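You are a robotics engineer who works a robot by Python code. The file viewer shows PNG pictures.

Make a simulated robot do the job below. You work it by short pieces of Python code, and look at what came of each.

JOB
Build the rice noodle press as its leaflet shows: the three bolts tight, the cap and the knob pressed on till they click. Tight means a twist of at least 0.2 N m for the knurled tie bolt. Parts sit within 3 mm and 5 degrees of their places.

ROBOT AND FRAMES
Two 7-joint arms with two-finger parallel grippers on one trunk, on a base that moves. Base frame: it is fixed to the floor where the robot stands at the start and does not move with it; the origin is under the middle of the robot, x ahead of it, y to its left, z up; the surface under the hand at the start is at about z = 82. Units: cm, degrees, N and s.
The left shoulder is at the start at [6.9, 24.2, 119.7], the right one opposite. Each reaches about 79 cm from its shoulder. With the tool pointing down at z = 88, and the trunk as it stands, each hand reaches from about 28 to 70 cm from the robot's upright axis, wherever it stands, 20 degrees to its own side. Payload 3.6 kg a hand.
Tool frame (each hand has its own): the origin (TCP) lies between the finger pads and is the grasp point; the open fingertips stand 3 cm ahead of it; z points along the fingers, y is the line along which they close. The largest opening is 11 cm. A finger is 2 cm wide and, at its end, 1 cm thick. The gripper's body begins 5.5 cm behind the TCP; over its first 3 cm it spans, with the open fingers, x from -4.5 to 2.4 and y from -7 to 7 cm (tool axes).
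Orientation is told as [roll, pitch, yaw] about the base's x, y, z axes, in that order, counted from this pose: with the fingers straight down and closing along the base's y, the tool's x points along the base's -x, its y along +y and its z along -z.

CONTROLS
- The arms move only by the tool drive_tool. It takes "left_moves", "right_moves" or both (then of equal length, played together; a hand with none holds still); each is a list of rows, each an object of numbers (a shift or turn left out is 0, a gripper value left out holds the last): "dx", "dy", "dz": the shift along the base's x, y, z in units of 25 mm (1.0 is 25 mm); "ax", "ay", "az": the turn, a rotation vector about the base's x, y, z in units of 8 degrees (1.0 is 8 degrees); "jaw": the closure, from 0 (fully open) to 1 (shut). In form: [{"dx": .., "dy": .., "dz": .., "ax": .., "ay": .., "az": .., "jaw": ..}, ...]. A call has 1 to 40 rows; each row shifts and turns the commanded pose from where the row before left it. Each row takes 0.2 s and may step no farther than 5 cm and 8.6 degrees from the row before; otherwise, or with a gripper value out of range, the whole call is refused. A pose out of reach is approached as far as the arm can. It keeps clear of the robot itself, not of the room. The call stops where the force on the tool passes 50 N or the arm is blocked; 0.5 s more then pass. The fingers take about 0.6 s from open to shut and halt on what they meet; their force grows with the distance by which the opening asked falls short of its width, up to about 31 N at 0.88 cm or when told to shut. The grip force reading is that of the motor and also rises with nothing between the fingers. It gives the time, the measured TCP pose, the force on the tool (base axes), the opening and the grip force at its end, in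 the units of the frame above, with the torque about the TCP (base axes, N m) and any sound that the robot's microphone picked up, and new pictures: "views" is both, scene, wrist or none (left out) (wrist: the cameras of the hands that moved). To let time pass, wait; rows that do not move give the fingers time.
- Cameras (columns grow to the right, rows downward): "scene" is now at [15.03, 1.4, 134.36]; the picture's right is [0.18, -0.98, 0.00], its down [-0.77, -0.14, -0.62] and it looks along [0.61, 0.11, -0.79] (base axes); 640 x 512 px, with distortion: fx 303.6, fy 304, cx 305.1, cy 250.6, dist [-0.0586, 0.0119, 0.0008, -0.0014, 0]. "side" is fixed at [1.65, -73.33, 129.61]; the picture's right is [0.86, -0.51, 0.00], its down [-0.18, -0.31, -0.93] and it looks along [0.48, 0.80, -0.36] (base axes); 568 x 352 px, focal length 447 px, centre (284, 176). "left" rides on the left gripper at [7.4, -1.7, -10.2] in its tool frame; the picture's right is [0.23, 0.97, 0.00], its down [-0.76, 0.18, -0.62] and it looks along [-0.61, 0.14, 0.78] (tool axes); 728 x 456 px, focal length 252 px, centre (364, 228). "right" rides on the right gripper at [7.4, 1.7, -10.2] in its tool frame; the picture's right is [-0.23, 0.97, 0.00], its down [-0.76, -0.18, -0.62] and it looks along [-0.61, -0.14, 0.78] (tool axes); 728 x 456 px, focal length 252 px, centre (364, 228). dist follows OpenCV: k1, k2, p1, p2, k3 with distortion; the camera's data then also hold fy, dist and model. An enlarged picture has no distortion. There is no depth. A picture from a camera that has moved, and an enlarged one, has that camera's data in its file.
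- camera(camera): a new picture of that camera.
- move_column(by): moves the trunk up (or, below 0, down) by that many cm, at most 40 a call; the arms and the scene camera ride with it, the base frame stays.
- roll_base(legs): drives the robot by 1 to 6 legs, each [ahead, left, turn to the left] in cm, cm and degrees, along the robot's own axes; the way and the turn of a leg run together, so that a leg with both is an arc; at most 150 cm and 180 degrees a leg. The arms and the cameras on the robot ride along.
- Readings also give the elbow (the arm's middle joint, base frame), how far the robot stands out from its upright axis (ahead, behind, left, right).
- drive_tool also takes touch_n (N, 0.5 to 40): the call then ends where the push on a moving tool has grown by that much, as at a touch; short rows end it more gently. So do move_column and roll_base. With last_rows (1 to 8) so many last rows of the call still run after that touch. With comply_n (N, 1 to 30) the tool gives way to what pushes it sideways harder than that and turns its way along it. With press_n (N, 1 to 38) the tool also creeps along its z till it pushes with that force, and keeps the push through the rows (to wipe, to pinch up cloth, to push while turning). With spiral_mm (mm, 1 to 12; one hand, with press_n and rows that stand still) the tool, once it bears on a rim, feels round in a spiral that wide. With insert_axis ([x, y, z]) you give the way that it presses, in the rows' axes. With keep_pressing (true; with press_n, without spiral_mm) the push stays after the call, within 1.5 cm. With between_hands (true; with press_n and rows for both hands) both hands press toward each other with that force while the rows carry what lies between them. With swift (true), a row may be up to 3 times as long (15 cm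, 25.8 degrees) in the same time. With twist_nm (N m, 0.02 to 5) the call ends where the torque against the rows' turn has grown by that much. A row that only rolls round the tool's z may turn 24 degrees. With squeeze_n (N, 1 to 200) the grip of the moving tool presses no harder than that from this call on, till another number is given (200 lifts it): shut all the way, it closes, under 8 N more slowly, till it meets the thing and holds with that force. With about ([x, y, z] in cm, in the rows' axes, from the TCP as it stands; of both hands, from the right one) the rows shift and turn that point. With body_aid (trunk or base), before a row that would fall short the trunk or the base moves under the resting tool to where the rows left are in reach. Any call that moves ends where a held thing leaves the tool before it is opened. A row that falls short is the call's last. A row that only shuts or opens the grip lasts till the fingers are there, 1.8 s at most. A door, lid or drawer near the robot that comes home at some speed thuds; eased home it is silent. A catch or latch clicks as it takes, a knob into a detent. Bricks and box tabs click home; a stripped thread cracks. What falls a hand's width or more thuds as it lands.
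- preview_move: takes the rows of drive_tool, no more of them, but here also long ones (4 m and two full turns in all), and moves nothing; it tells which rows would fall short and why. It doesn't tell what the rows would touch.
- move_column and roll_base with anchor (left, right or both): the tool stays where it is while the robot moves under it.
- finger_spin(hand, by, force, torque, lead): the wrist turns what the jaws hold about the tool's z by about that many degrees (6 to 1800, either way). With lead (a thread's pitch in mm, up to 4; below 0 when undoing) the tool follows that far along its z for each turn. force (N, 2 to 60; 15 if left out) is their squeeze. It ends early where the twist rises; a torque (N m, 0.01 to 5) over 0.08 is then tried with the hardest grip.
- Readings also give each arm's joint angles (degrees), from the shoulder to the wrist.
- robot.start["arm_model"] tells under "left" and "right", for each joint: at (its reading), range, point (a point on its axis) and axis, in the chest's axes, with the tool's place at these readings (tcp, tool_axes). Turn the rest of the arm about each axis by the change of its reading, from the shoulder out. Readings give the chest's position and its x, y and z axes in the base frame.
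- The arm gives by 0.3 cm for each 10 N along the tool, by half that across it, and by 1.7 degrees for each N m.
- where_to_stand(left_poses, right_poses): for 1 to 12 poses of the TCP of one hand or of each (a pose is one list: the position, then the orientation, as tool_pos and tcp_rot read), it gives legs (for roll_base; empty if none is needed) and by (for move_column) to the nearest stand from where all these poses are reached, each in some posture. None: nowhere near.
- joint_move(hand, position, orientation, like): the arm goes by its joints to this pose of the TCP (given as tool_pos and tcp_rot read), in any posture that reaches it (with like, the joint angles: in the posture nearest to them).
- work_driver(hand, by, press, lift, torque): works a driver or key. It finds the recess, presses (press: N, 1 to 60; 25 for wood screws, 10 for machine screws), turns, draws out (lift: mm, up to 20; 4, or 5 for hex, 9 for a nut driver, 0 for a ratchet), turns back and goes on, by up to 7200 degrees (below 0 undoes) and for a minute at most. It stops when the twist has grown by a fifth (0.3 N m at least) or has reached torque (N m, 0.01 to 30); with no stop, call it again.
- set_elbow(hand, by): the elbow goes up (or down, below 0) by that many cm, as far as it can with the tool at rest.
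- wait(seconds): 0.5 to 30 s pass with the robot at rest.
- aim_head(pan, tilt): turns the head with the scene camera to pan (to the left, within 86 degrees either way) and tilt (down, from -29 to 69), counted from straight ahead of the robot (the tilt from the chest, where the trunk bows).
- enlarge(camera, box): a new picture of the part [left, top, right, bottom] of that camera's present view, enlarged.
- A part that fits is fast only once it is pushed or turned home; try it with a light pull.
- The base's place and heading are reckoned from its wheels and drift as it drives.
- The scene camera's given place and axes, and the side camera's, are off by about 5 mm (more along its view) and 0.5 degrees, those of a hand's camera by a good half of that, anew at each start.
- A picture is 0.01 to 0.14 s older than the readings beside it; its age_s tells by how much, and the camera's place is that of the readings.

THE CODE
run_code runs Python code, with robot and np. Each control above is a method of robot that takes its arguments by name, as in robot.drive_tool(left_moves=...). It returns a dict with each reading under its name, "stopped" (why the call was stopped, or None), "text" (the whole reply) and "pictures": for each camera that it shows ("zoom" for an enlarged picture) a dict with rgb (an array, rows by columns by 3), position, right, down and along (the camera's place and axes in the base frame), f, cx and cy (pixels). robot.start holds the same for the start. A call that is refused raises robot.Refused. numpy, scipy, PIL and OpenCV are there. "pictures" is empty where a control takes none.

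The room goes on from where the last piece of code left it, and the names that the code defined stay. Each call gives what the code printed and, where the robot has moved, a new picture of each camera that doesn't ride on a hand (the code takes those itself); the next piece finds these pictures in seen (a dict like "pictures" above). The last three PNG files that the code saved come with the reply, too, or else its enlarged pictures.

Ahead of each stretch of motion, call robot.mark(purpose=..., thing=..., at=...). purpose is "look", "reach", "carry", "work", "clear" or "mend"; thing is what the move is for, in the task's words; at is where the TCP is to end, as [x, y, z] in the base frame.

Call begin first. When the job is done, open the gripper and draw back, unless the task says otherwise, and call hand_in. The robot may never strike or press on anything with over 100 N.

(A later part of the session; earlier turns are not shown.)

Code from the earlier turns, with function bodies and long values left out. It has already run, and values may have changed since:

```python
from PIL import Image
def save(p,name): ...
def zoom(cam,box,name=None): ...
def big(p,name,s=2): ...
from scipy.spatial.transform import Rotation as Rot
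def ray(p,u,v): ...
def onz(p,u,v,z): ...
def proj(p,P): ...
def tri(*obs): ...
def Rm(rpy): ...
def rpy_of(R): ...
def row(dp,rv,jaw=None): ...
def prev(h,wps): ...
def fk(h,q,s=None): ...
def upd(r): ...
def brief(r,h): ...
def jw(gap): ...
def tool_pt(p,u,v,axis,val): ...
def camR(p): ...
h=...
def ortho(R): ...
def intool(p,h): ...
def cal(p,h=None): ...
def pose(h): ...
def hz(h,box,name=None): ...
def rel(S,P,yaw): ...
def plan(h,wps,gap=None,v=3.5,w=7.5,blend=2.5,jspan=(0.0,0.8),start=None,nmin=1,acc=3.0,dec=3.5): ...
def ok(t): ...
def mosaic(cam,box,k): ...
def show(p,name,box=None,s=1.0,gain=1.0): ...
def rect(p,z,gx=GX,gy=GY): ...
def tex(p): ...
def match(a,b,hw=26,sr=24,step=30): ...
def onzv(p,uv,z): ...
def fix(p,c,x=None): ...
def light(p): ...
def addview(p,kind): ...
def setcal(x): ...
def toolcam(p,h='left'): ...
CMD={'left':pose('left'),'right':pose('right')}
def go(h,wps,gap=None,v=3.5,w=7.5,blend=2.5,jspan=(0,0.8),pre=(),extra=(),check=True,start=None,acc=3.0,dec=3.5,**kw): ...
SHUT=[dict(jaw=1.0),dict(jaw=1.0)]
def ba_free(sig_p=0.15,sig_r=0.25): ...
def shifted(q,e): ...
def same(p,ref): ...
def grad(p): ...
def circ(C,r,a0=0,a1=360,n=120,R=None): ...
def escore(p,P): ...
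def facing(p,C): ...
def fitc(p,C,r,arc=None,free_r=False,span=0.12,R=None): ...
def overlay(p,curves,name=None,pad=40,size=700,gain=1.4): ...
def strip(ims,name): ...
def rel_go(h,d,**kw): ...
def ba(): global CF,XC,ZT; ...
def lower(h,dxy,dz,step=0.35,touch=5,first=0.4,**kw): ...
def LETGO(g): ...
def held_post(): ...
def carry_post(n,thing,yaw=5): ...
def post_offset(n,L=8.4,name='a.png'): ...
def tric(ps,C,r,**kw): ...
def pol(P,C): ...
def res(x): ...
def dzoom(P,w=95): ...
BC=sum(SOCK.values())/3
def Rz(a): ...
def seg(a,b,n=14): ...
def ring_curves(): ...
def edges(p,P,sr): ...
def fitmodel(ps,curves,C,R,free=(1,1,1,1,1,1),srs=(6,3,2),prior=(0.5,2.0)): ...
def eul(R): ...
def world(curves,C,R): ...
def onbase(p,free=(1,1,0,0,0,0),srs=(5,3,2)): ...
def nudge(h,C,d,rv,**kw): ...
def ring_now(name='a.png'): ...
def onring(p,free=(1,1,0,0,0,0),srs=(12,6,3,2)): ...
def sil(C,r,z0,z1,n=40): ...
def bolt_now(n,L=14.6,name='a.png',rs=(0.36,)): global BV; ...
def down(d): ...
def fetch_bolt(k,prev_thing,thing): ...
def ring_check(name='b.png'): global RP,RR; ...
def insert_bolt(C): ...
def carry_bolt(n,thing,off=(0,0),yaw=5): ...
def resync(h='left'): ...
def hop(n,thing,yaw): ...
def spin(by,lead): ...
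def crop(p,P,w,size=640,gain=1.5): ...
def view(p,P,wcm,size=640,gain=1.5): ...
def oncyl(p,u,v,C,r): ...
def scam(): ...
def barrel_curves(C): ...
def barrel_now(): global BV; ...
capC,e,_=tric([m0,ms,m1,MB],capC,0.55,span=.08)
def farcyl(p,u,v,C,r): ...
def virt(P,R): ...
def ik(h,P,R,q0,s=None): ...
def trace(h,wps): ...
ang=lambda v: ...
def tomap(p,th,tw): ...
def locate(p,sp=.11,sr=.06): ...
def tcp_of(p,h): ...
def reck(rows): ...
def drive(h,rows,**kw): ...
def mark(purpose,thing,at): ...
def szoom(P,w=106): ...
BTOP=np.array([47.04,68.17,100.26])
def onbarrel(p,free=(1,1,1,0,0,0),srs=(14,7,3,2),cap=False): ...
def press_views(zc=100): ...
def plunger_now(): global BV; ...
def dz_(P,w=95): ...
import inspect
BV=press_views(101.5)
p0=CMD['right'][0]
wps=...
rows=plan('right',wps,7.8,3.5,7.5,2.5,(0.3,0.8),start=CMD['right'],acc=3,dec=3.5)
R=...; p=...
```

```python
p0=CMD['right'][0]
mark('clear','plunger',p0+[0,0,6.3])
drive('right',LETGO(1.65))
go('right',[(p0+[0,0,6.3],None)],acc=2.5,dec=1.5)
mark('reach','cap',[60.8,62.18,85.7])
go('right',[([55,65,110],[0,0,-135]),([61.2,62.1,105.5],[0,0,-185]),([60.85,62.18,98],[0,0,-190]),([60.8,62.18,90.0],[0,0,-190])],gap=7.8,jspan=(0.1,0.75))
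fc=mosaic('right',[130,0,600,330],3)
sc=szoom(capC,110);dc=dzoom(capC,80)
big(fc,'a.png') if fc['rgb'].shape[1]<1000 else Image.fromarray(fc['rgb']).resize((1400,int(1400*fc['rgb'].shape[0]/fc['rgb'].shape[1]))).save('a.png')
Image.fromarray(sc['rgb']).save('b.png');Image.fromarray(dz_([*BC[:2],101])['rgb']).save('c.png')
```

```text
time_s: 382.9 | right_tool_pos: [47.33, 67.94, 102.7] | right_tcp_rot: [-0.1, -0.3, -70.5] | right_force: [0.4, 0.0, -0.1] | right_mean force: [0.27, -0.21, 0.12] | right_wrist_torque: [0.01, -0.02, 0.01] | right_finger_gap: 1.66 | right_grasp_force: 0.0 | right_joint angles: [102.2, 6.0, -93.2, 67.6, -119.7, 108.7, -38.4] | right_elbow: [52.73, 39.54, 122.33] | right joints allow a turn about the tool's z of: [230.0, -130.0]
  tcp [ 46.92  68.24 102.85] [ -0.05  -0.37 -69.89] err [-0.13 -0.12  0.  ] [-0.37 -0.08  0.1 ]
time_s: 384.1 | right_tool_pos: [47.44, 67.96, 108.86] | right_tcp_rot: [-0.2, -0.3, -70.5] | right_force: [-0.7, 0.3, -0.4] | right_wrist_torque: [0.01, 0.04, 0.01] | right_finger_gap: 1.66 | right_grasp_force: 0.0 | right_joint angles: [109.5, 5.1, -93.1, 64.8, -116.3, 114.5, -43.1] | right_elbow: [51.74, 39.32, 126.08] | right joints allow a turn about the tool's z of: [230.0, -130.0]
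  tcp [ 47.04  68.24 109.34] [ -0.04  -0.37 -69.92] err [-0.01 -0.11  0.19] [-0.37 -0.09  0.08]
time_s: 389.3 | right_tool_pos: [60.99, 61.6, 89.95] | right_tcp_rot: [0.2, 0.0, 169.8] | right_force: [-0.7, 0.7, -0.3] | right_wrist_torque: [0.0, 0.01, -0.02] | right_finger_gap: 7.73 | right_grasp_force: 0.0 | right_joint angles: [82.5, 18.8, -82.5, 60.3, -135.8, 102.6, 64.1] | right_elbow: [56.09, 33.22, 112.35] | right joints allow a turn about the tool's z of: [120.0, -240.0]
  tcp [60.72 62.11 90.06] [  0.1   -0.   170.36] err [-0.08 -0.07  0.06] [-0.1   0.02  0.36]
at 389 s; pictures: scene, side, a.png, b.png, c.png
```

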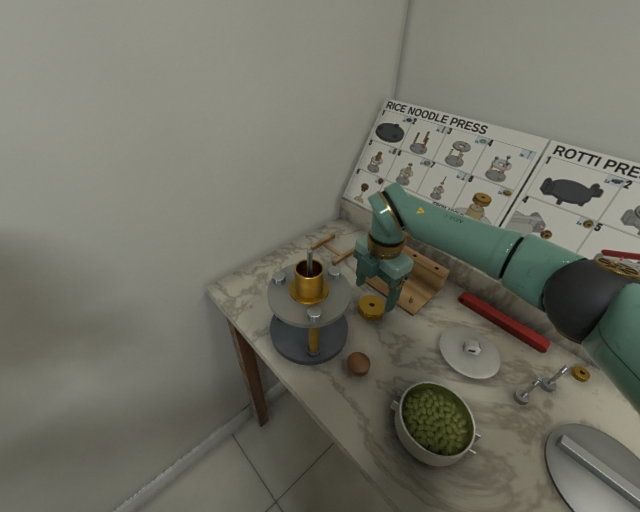

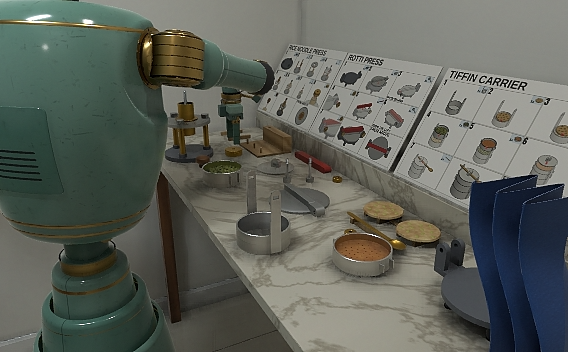

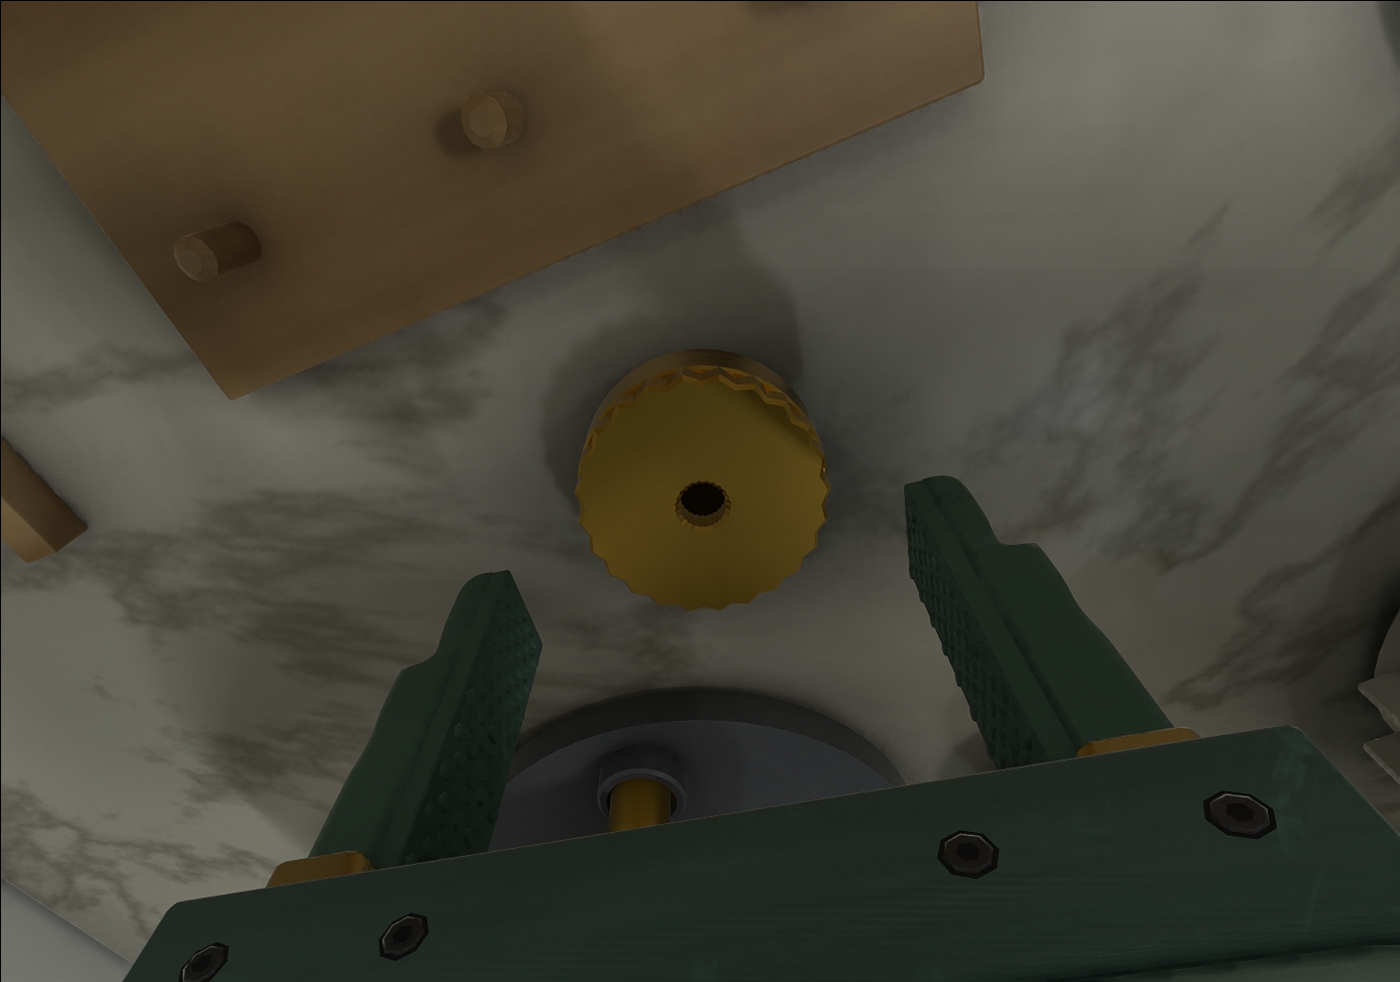

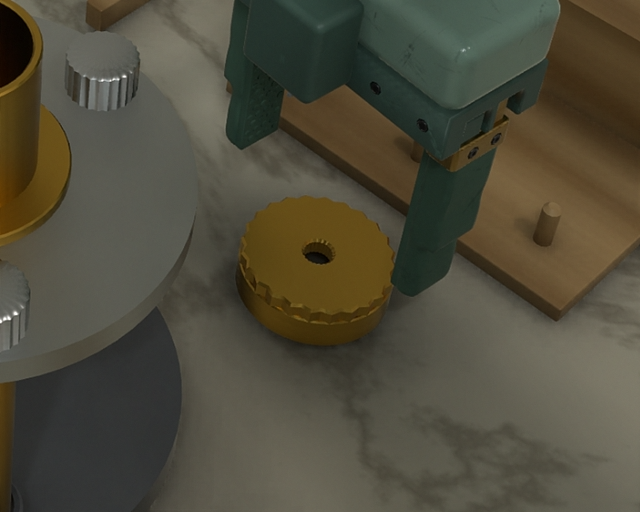

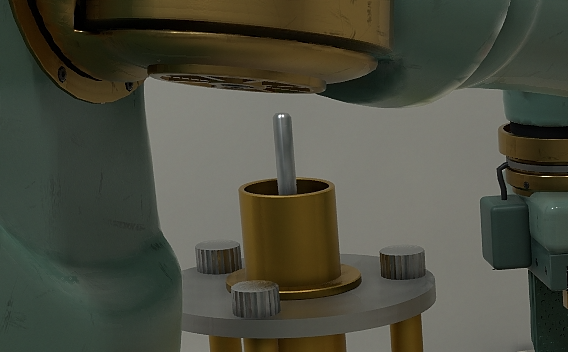

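```python
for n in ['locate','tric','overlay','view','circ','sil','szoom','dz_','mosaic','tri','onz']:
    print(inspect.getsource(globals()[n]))
lf=robot.enlarge(camera='scene',box=[420,165,510,237])['pictures']['zoom'];Image.fromarray(lf['rgb']).save('b.png')
k=fc['rgb'].shape[1]/1400
h=onz(fc,[703*k,505*k],84.05);print(h,fc['tp'])
print(fitc(fc,h,0.63,free_r=True))
strip([overlay(fc,[circ(h,3.0),circ(h,.62),circ([*h[:2],82.3],2.95)],size=900,pad=60),overlay(sc,[circ(h,3.0),circ(h,.62),circ([*h[:2],82.3],2.95)],size=900,pad=40)],'a.png')
```

```text
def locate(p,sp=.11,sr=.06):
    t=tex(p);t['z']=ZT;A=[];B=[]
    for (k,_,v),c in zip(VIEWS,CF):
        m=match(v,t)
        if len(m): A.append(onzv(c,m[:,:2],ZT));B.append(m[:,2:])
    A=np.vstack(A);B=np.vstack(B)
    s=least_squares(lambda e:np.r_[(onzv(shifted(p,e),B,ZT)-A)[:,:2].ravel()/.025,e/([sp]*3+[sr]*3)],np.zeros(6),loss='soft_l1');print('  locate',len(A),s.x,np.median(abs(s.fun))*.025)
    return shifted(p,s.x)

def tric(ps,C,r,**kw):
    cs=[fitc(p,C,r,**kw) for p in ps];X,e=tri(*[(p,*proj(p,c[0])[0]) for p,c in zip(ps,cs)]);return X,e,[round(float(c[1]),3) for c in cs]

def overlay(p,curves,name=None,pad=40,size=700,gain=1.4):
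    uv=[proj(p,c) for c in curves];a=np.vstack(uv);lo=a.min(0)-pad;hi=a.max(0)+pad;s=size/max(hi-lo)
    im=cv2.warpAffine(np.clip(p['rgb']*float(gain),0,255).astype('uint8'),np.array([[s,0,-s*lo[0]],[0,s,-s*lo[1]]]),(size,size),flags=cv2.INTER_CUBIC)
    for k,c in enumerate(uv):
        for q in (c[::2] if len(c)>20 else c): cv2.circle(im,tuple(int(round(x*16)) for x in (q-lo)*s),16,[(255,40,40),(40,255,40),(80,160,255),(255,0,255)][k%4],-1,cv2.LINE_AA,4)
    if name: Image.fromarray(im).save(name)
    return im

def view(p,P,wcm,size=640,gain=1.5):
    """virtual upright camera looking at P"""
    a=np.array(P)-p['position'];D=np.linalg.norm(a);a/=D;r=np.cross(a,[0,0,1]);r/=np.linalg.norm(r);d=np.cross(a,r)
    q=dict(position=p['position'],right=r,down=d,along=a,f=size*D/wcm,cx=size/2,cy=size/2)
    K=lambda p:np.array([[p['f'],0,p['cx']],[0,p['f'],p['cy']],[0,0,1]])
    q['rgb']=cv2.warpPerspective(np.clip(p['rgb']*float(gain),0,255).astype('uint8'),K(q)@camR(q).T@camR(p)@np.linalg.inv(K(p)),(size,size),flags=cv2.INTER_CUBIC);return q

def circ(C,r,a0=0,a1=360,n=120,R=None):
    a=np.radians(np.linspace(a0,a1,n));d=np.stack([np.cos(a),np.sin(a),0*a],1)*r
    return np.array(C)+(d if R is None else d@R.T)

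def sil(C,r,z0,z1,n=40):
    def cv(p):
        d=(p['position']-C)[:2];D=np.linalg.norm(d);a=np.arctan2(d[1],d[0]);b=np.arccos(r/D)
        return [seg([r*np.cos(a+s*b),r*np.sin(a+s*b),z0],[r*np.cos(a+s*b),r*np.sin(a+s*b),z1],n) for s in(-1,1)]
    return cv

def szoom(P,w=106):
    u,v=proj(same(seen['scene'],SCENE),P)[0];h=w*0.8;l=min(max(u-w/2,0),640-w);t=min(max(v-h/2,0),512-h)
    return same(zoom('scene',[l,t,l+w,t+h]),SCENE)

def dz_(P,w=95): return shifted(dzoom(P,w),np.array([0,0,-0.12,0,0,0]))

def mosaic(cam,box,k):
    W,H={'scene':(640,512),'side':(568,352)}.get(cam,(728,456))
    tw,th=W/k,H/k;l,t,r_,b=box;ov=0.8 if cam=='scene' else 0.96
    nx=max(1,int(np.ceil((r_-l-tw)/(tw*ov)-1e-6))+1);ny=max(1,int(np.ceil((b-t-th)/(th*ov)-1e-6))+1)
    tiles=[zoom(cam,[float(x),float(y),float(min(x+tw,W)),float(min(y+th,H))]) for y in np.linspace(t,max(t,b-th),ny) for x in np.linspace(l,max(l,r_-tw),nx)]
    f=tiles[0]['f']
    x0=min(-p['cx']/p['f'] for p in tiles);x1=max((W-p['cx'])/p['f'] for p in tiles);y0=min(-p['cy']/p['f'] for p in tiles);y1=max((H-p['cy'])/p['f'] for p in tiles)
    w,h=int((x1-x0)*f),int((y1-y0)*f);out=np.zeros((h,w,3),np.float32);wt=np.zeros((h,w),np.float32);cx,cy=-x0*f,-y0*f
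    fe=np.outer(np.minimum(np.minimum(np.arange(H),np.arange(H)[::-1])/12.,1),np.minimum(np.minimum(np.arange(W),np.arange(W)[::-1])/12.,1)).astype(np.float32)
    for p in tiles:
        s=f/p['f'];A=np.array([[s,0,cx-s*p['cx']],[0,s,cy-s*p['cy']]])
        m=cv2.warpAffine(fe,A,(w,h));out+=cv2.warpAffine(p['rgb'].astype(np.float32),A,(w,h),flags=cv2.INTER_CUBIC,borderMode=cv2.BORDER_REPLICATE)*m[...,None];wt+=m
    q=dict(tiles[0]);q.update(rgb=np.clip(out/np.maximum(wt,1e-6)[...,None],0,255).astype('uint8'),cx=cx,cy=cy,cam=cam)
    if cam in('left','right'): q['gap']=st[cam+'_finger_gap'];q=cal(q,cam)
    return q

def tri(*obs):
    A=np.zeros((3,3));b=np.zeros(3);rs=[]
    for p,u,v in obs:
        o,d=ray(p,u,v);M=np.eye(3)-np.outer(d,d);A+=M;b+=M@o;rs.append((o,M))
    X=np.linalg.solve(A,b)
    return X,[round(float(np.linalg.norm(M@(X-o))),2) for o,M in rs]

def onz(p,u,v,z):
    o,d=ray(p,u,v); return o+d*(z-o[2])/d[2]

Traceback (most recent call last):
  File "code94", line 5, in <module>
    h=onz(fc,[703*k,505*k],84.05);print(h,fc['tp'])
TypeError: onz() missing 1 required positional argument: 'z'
at 389 s; pictures: b.png
```

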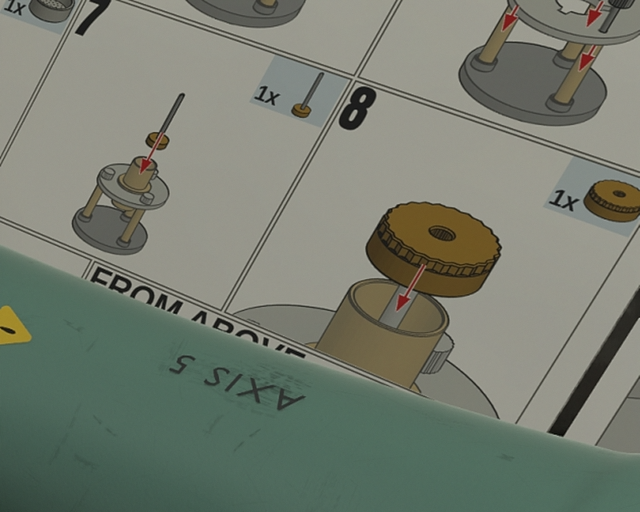

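```python
fcl=locate(fc)
h=onz(fcl,703*k,505*k,84.05);print(h,fcl['tp'])
print(fitc(fcl,h,0.63,free_r=True));print(tric([fcl,sc],h,0.62))
strip([overlay(p,[circ(h,3.0),circ(h,.62),circ([*h[:2],82.3],2.95)],size=900,pad=40) for p in (fcl,sc)],'a.png')
s2=onbarrel(szoom([*BC[:2],98.5],125),free=(1,1,0,0,0,0),srs=(8,5,3,2));d2=dz_([*BC[:2],101])
RT=np.array([47.07,68.2,104.1])
strip([overlay(p,[circ(RT,.4),circ(BTOP-[0,0,.08],2.6)]+[RT+c for c in sil(RT,.5,-3.5,-.3,20)(p)],size=900,pad=30) for p in (s2,d2)],'b.png')
```

```text
locate 301 [ 0.15 -0.1   0.14 -0.04  0.04 -0.11] 0.005996609164462541
[60.78 62.14 84.05] [60.86 62.   90.2 ]
(array([60.78, 62.15, 84.05]), np.float64(0.5540993141117574))
(array([60.82, 62.13, 84.18]), [0.06, 0.06], [0.62, 0.62])
  fit n 214 med 0.15
  shift [0.01 0.03 0.  ]
at 389 s; pictures: a.png, b.png
```

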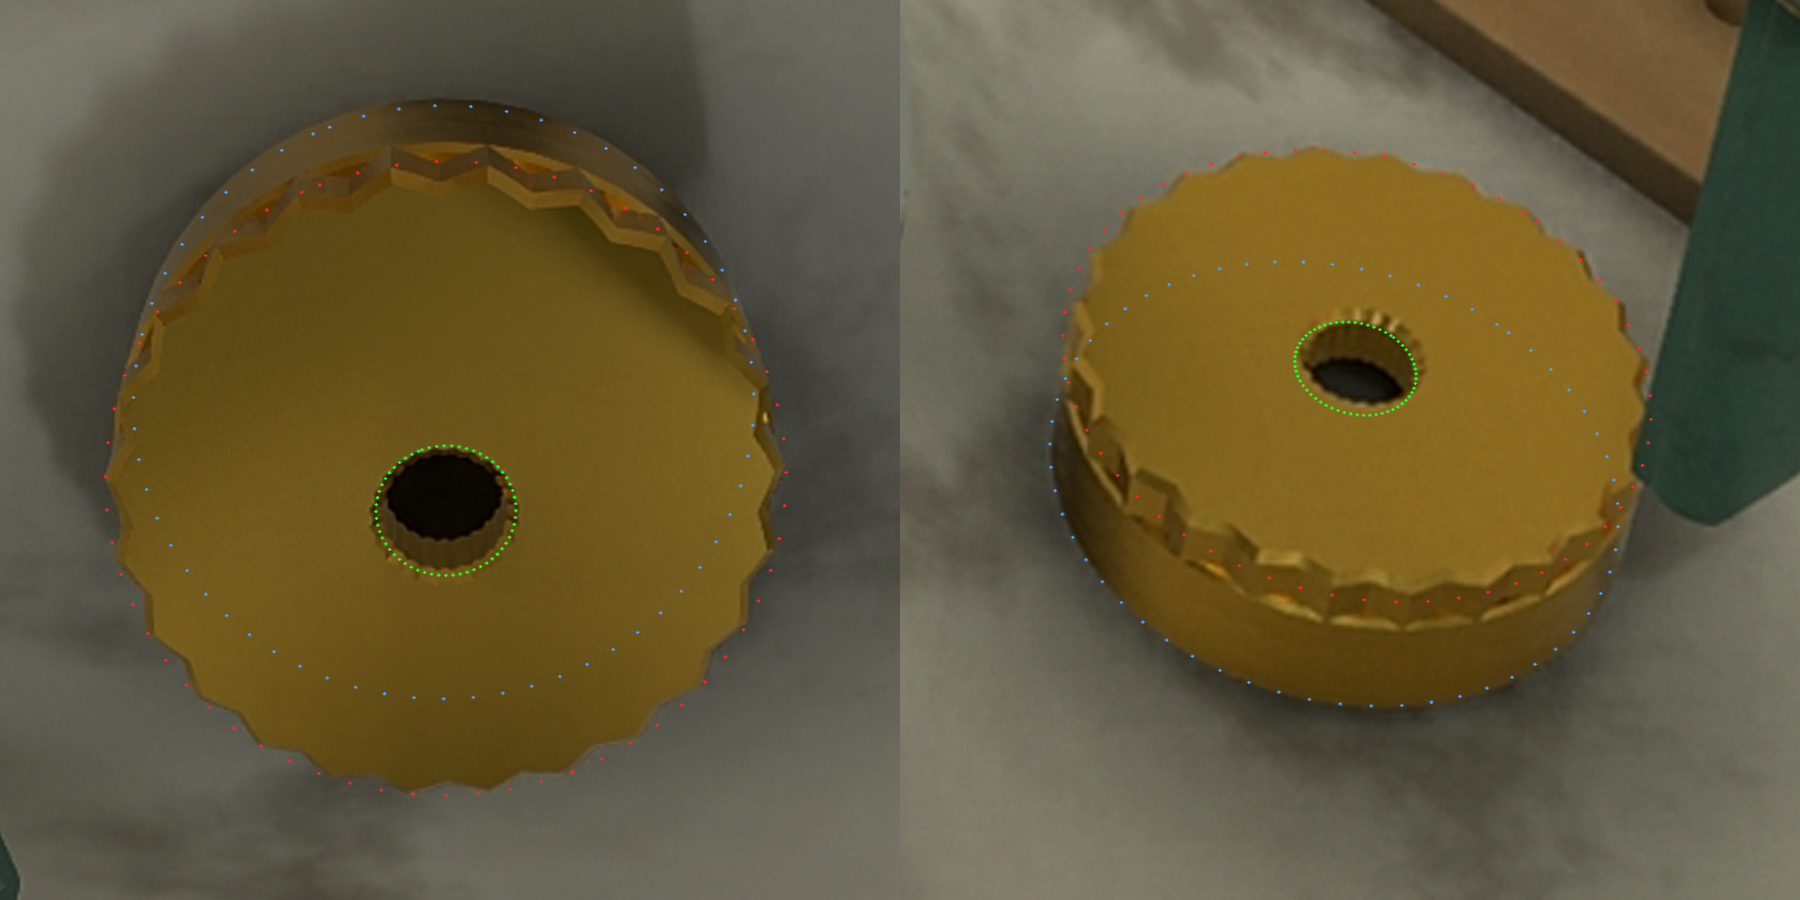

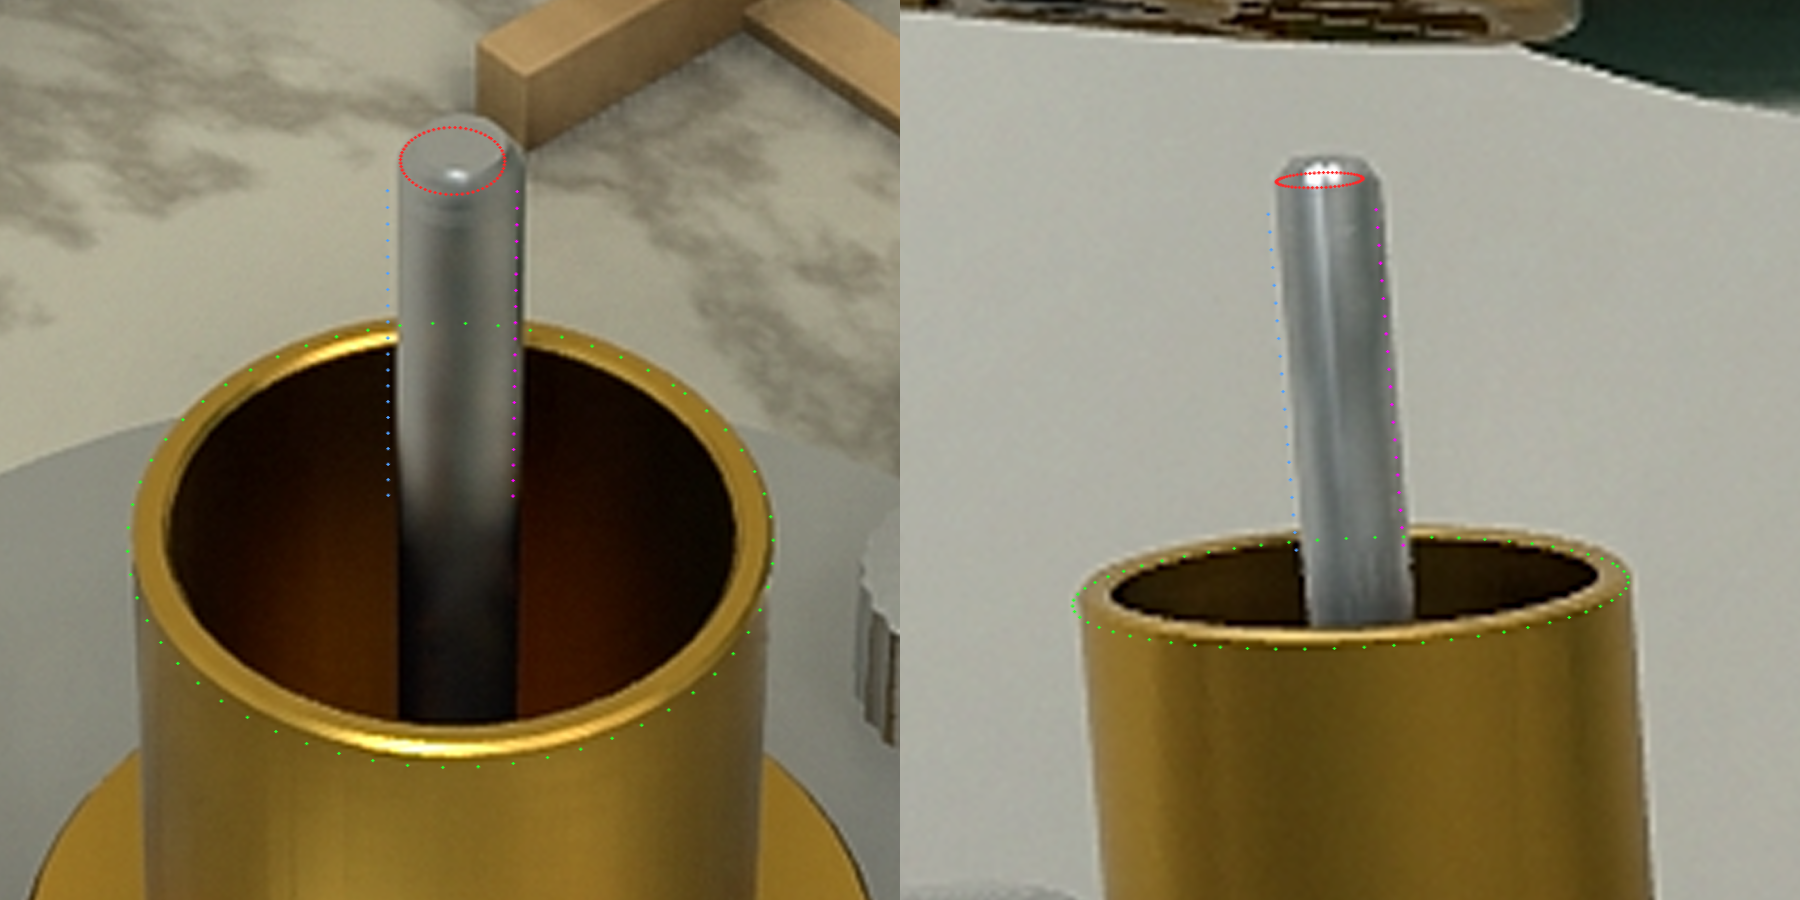

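```python
nudge('right',CMD['right'][0],[-0.04,0.12,-4.55],[0,0,0])
f=locate(mosaic('right',[130,0,600,330],3));print(f['tp'])
if abs(f['tp'][2]-85.65)<.3 and np.linalg.norm(f['tp'][:2]-[60.81,62.14])<.3:
    drive('right',SHUT)
fg=locate(mosaic('right',[130,0,600,330],3));print(fg['tp'],rpy_of(fg['tR']))
sg=szoom(capC,110)
h=np.array([60.81,62.14,84.18])
strip([overlay(p,[circ(h,2.95),circ(h,.62),circ([*h[:2],82.3],3.0)],size=900,pad=60) for p in (fg,sg)],'a.png')
```

```text
time_s: 390.6 | right_tool_pos: [61.02, 61.77, 85.28] | right_tcp_rot: [0.2, 0.0, 169.8] | right_force: [0.4, 0.6, 0.0] | right_wrist_torque: [0.02, -0.02, -0.01] | right_finger_gap: 7.73 | right_grasp_force: 0.0 | right_joint angles: [78.0, 16.1, -82.3, 54.5, -136.2, 96.9, 64.0] | right_elbow: [54.72, 34.23, 110.05] | right joints allow a turn about the tool's z of: [120.0, -240.0]
  tcp [60.49 62.29 85.47] [  0.17  -0.04 170.3 ] err [-0.27 -0.01  0.02] [-0.16  0.07  0.3 ]
  locate 174 [ 0.34 -0.18  0.1   0.05 -0.04 -0.11] 0.004666027286756247
[60.83 62.1  85.57]
time_s: 391.5 | right_tool_pos: [61.03, 61.82, 85.32] | right_tcp_rot: [0.3, 0.0, 169.8] | right_force: [0.3, -0.4, -0.3] | right_mean force: [0.01, -0.03, 0.16] | right_wrist_torque: [-0.02, 0.01, -0.01] | right_finger_gap: 5.98 | right_grasp_force: 30.6 | right_joint angles: [78.1, 15.9, -82.3, 54.1, -136.1, 97.0, 63.8] | right_elbow: [54.46, 33.94, 109.83] | right joints allow a turn about the tool's z of: [120.0, -240.0]
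  tcp [60.55 62.37 85.44] [  0.23  -0.14 170.14] err [-0.21  0.07 -0.01] [-0.2   0.18  0.14]
  locate 208 [ 0.29 -0.21  0.17 -0.   -0.11  0.03] 0.005115314259395376
[60.83 62.16 85.61] [  0.21  -0.03 170.18]
at 392 s; pictures: scene, side, a.png
```

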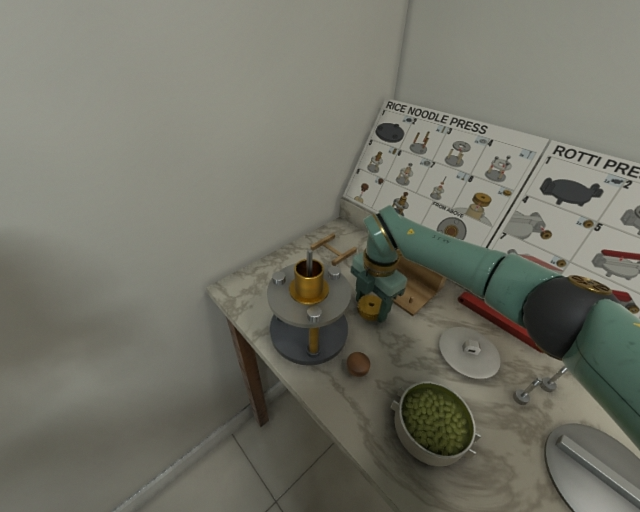

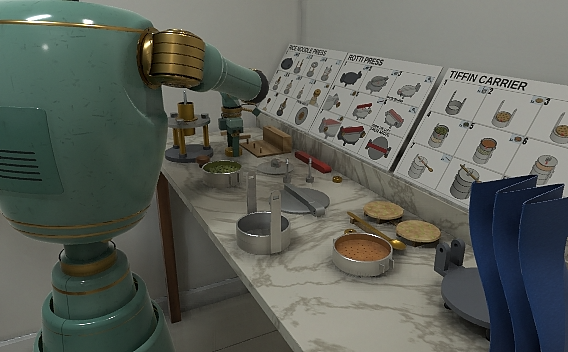

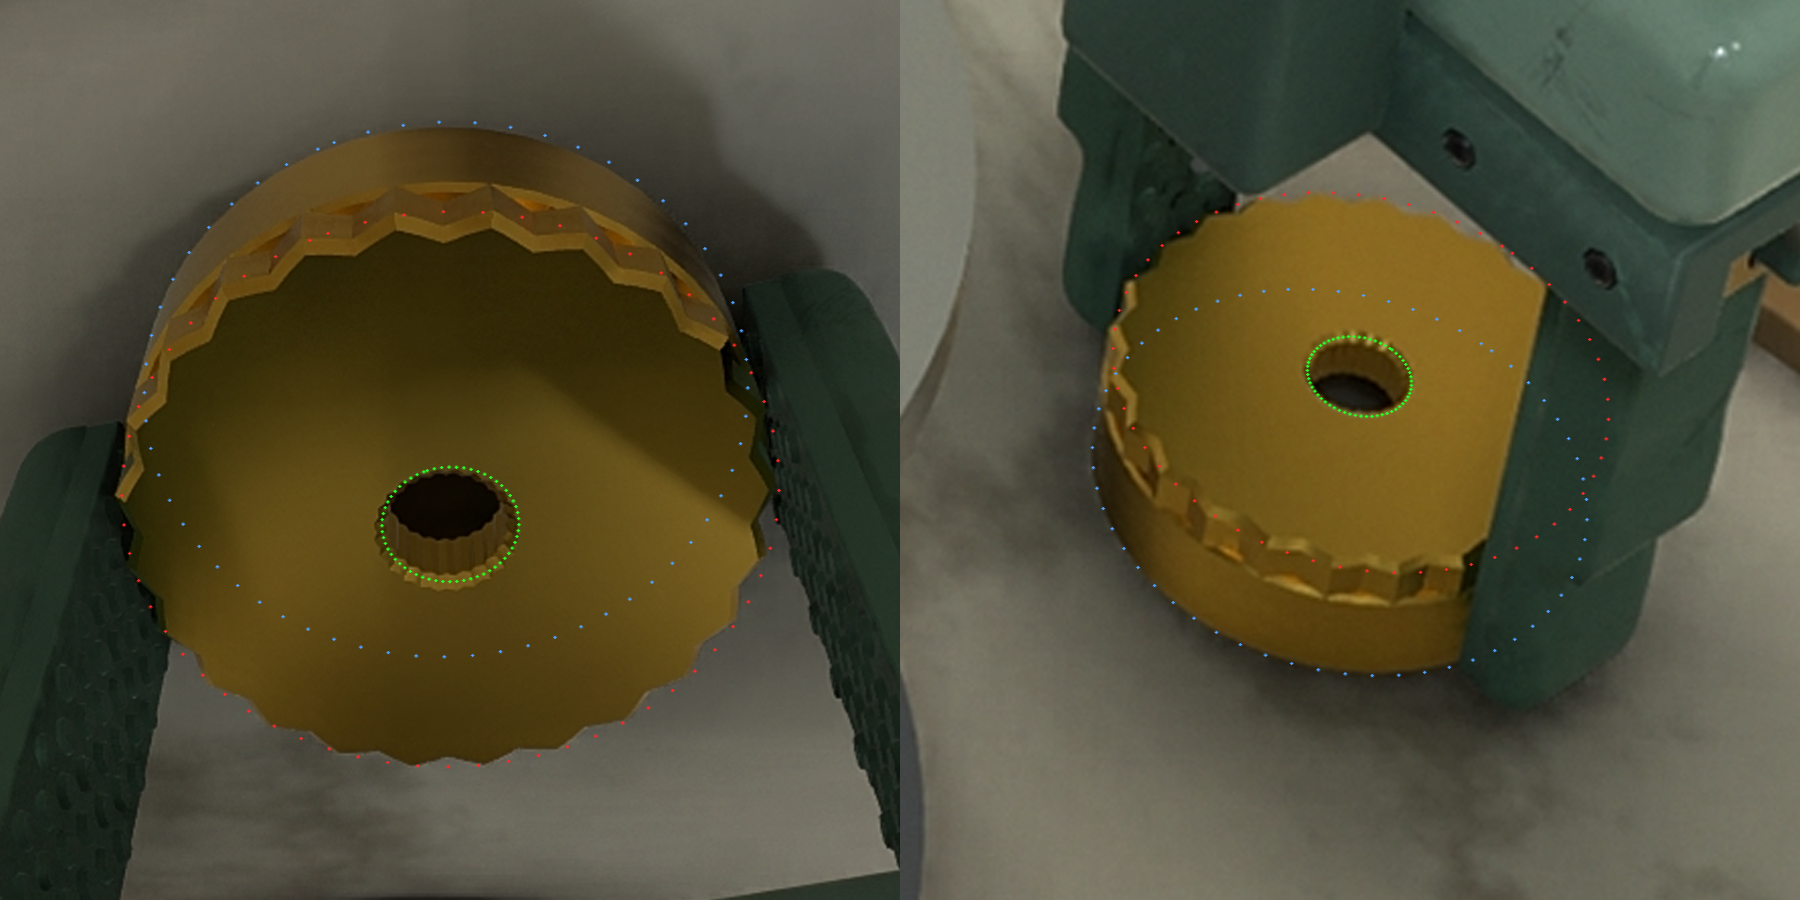

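```python
hc,rr=fitc(fg,[60.78,62.16,84.2],0.64,free_r=True);print(hc,rr)
CD=fg['tR'].T@(hc-fg['tp']);CR=fg['tR'].T.copy();print('CD',CD)
mark('carry','cap',[47.1,68.2,102.4])
p0=CMD['right'][0]
go('right',[(p0+[0,0,9],None),([60.3,62.4,103],[0,0,-184]),([55,65,110.3],[0,0,-164]),([47.1,68.3,110.3],[0,0,-141]),([47.1,68.3,106.9],[0,0,-140])],acc=4,blend=2.0)
def cap_now(show=True):
    global BV,CC
    f=onbarrel(mosaic('right',[130,0,600,330],3),cap=True);s=onbarrel(szoom([*BC[:2],99.5],135),free=(1,1,0,0,0,0),srs=(8,5,3,2),cap=True);d=dz_([*BC[:2],101]);BV=(f,s,d)
    CC=f['tp']+f['tR']@CD;R=f['tR']@CR;print('cap top',CC,'tilt',Rot.from_matrix(R).as_euler('xyz',degrees=True),R[:,2],'tcp',f['tp'])
    strip([overlay(p,[circ(CC,.64),circ(CC-[0,0,1.88],2.98),circ(BTOP-[0,0,.08],2.6)],size=660,pad=40) for p in BV],'a.png')
cap_now()
```

```text
[60.77 62.2  84.2 ] 0.6424599809933064
CD [-0.07 -0.03  1.4 ]
time_s: 395.0 | right_tool_pos: [47.47, 67.83, 106.59] | right_tcp_rot: [0.1, 0.0, -140.6] | right_force: [-0.2, 0.3, -1.0] | right_wrist_torque: [0.01, 0.01, 0.01] | right_finger_gap: 5.98 | right_grasp_force: 31.0 | right_joint angles: [103.5, 5.9, -87.5, 66.9, -125.3, 116.9, 27.2] | right_elbow: [52.41, 39.4, 122.91] | right joints allow a turn about the tool's z of: [160.0, -200.0]
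  tcp [ 47.03  68.31 106.85] [   0.15   -0.09 -140.01] err [-0.07  0.01 -0.05] [-0.18 -0.03 -0.01]
  fit n 228 med 0.24
  shift [ 0.26 -0.16 -0.01]
  fit n 226 med 0.3
  shift [-0.02  0.03  0.  ]
cap top [ 47.22  68.12 105.44] tilt [ 0.07  0.05 49.81] [ 0. -0.  1.] tcp [ 47.29  68.14 106.84]
at 395 s; pictures: scene, side, a.png
```

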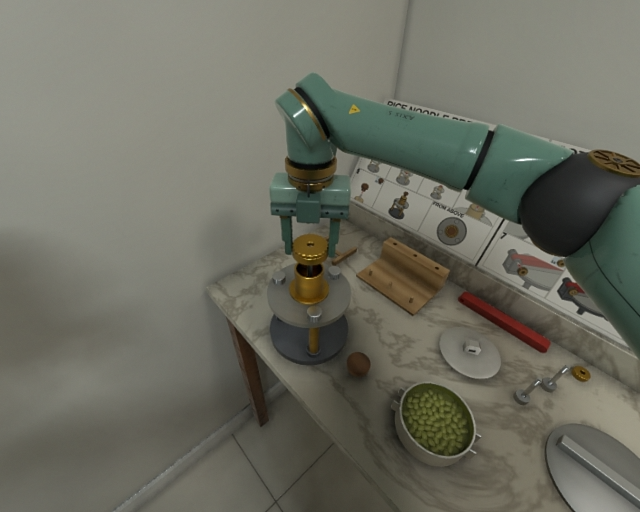

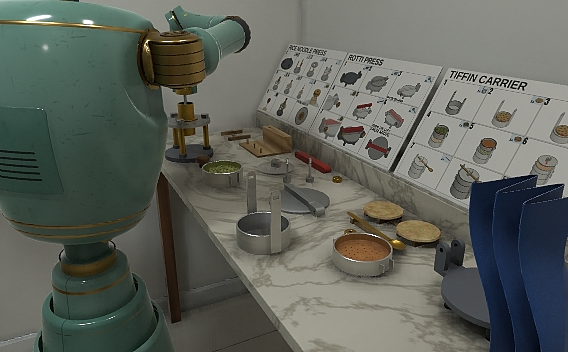

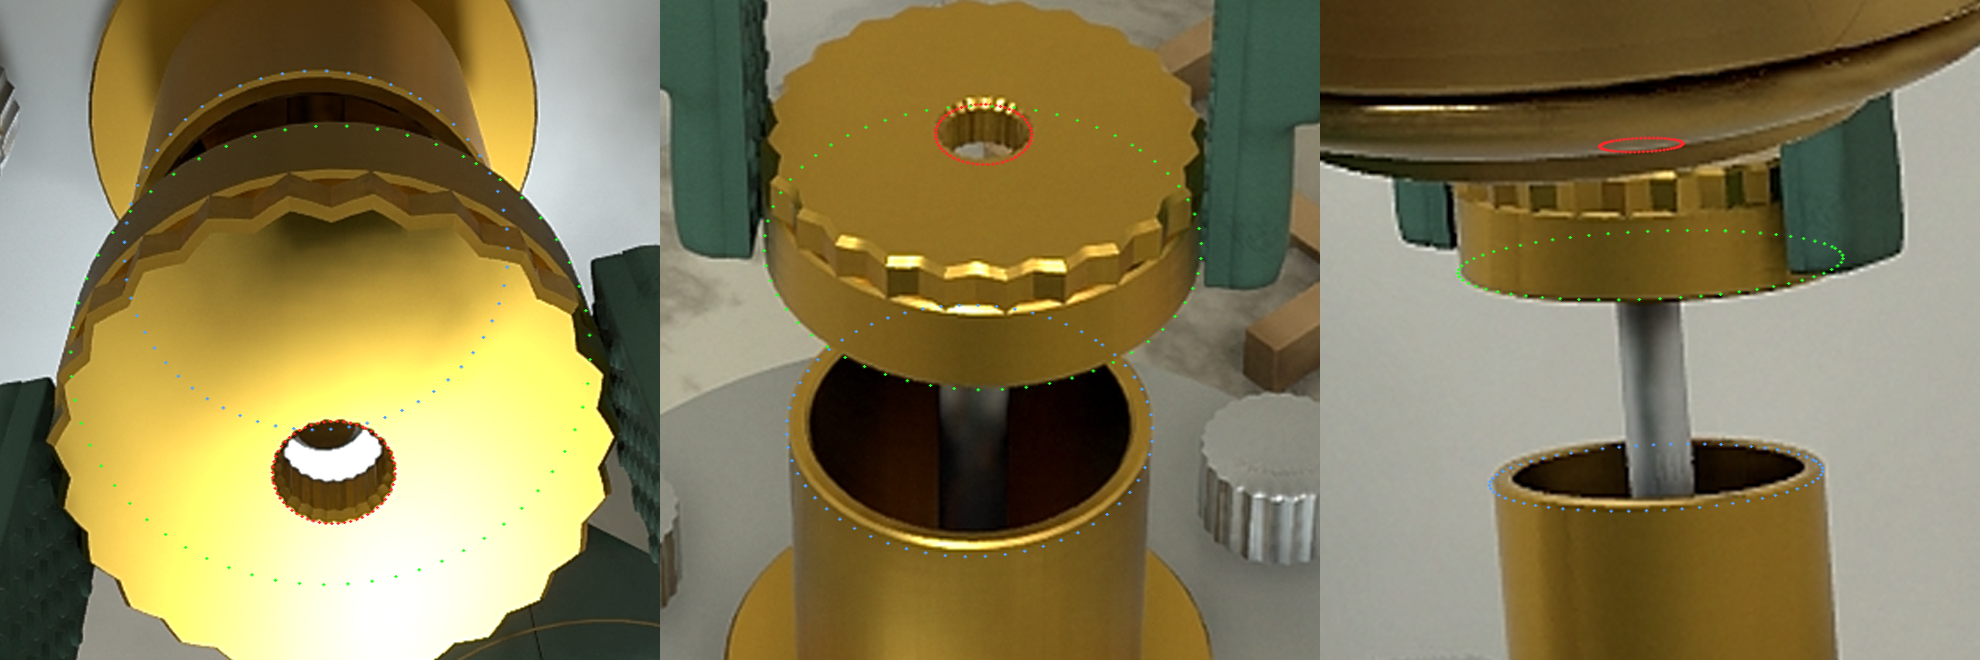

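```python
r=drive('right',[row([-0.07,0.05,-0.2],[0,0,0]),down(.25),down(.3),down(.4),down(.5),row([-0.03,0.02,-0.5],[0,0,0]),down(.5),down(.3)],touch_n=4)
cap_now()
```

```text
time_s: 396.9 | right_tool_pos: [47.39, 68.14, 103.89] | right_tcp_rot: [0.1, -0.1, -140.6] | right_force: [-0.2, -0.3, -1.6] | right_wrist_torque: [-0.02, -0.06, 0.01] | right_finger_gap: 5.98 | right_grasp_force: 31.4 | right_joint angles: [99.2, 5.9, -86.3, 67.3, -128.5, 115.5, 28.1] | right_elbow: [52.49, 39.45, 120.8] | right joints allow a turn about the tool's z of: [160.0, -200.0]
  tcp [ 46.96  68.4  104.05] [   0.17   -0.15 -140.05] err [-0.04  0.03  0.1 ] [-0.23  0.01 -0.05]
  fit n 180 med 0.21
  shift [ 0.31 -0.15 -0.02]
  fit n 194 med 0.19
  shift [0.   0.04 0.  ]
cap top [ 47.2   68.23 102.62] tilt [ 0.07  0.11 49.78] [0. 0. 1.] tcp [ 47.27  68.26 104.03]
at 397 s; pictures: scene, side, a.png
```

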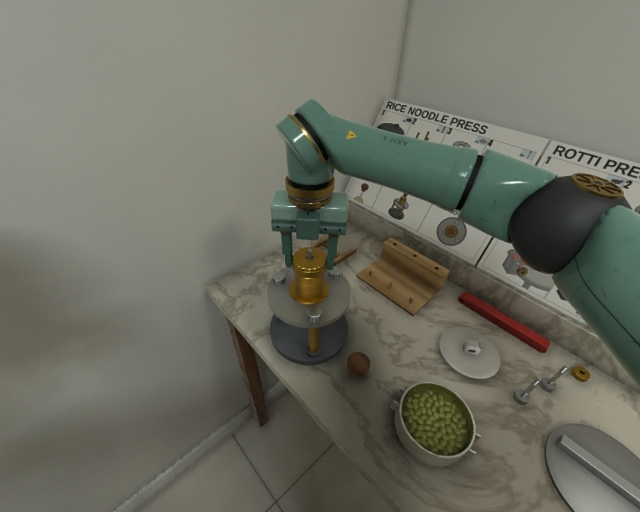

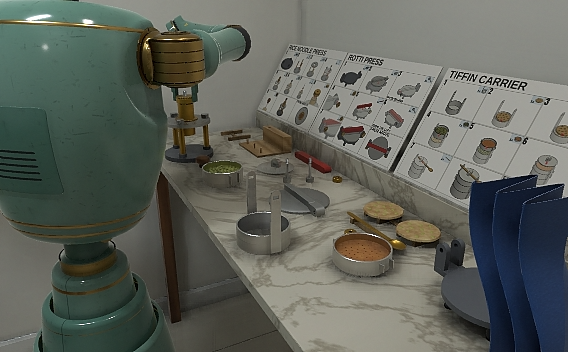

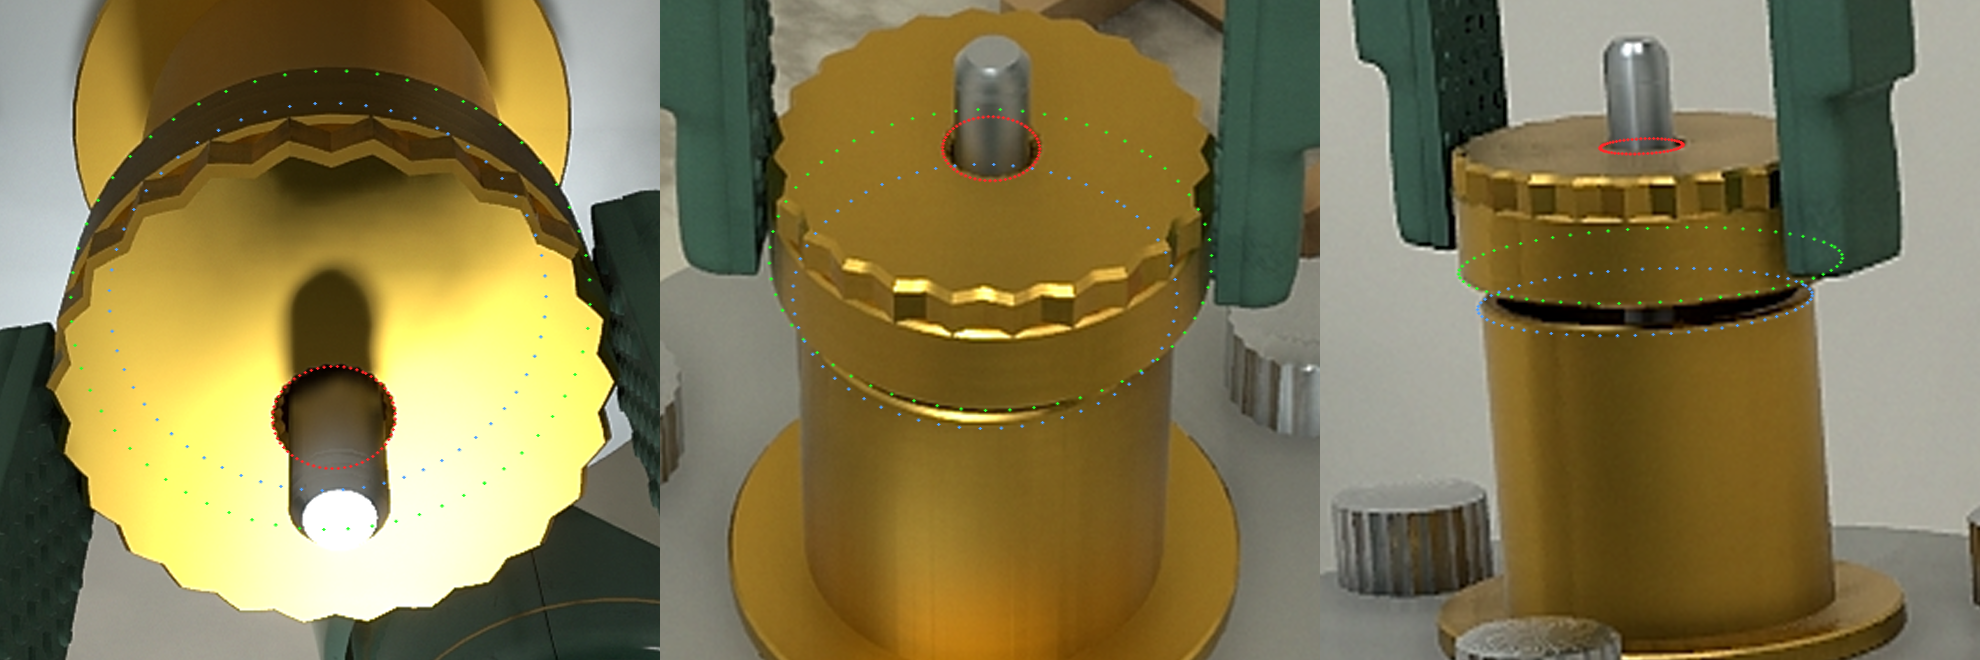

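```python
r=drive('right',[row([-0.09,-0.01,-0.15],[0,0,0]),down(.15)]+[down(.18)]*9,touch_n=5)
cap_now()
```

```text
time_s: 399.5 | right_tool_pos: [47.18, 67.96, 102.44] | right_tcp_rot: [0.1, -0.1, -140.6] | right_force: [0.3, -1.2, -2.3] | right_wrist_torque: [-0.05, 0.0, 0.01] | right_finger_gap: 5.98 | right_grasp_force: 31.0 | right_joint angles: [97.7, 5.9, -86.6, 67.6, -129.0, 114.1, 29.2] | right_elbow: [52.36, 39.32, 119.9] | right joints allow a turn about the tool's z of: [160.0, -200.0] | stopped in row 11 (right hand): the force on the tool changed by as much as was asked; the commanded pose now lies on the row's line, as far along as the tool got
  tcp [ 46.84  68.31 102.65] [   0.19   -0.1  -139.94] err [-0.07 -0.05  0.  ] [-0.21 -0.05  0.06]
  fit n 190 med 0.22
  shift [ 0.28 -0.06 -0.05]
  fit n 191 med 0.22
  shift [0.01 0.02 0.  ]
cap top [ 47.06  68.23 101.2 ] tilt [ 0.03  0.06 49.88] [0. 0. 1.] tcp [ 47.12  68.25 102.6 ]
at 400 s; pictures: scene, side, a.png
```

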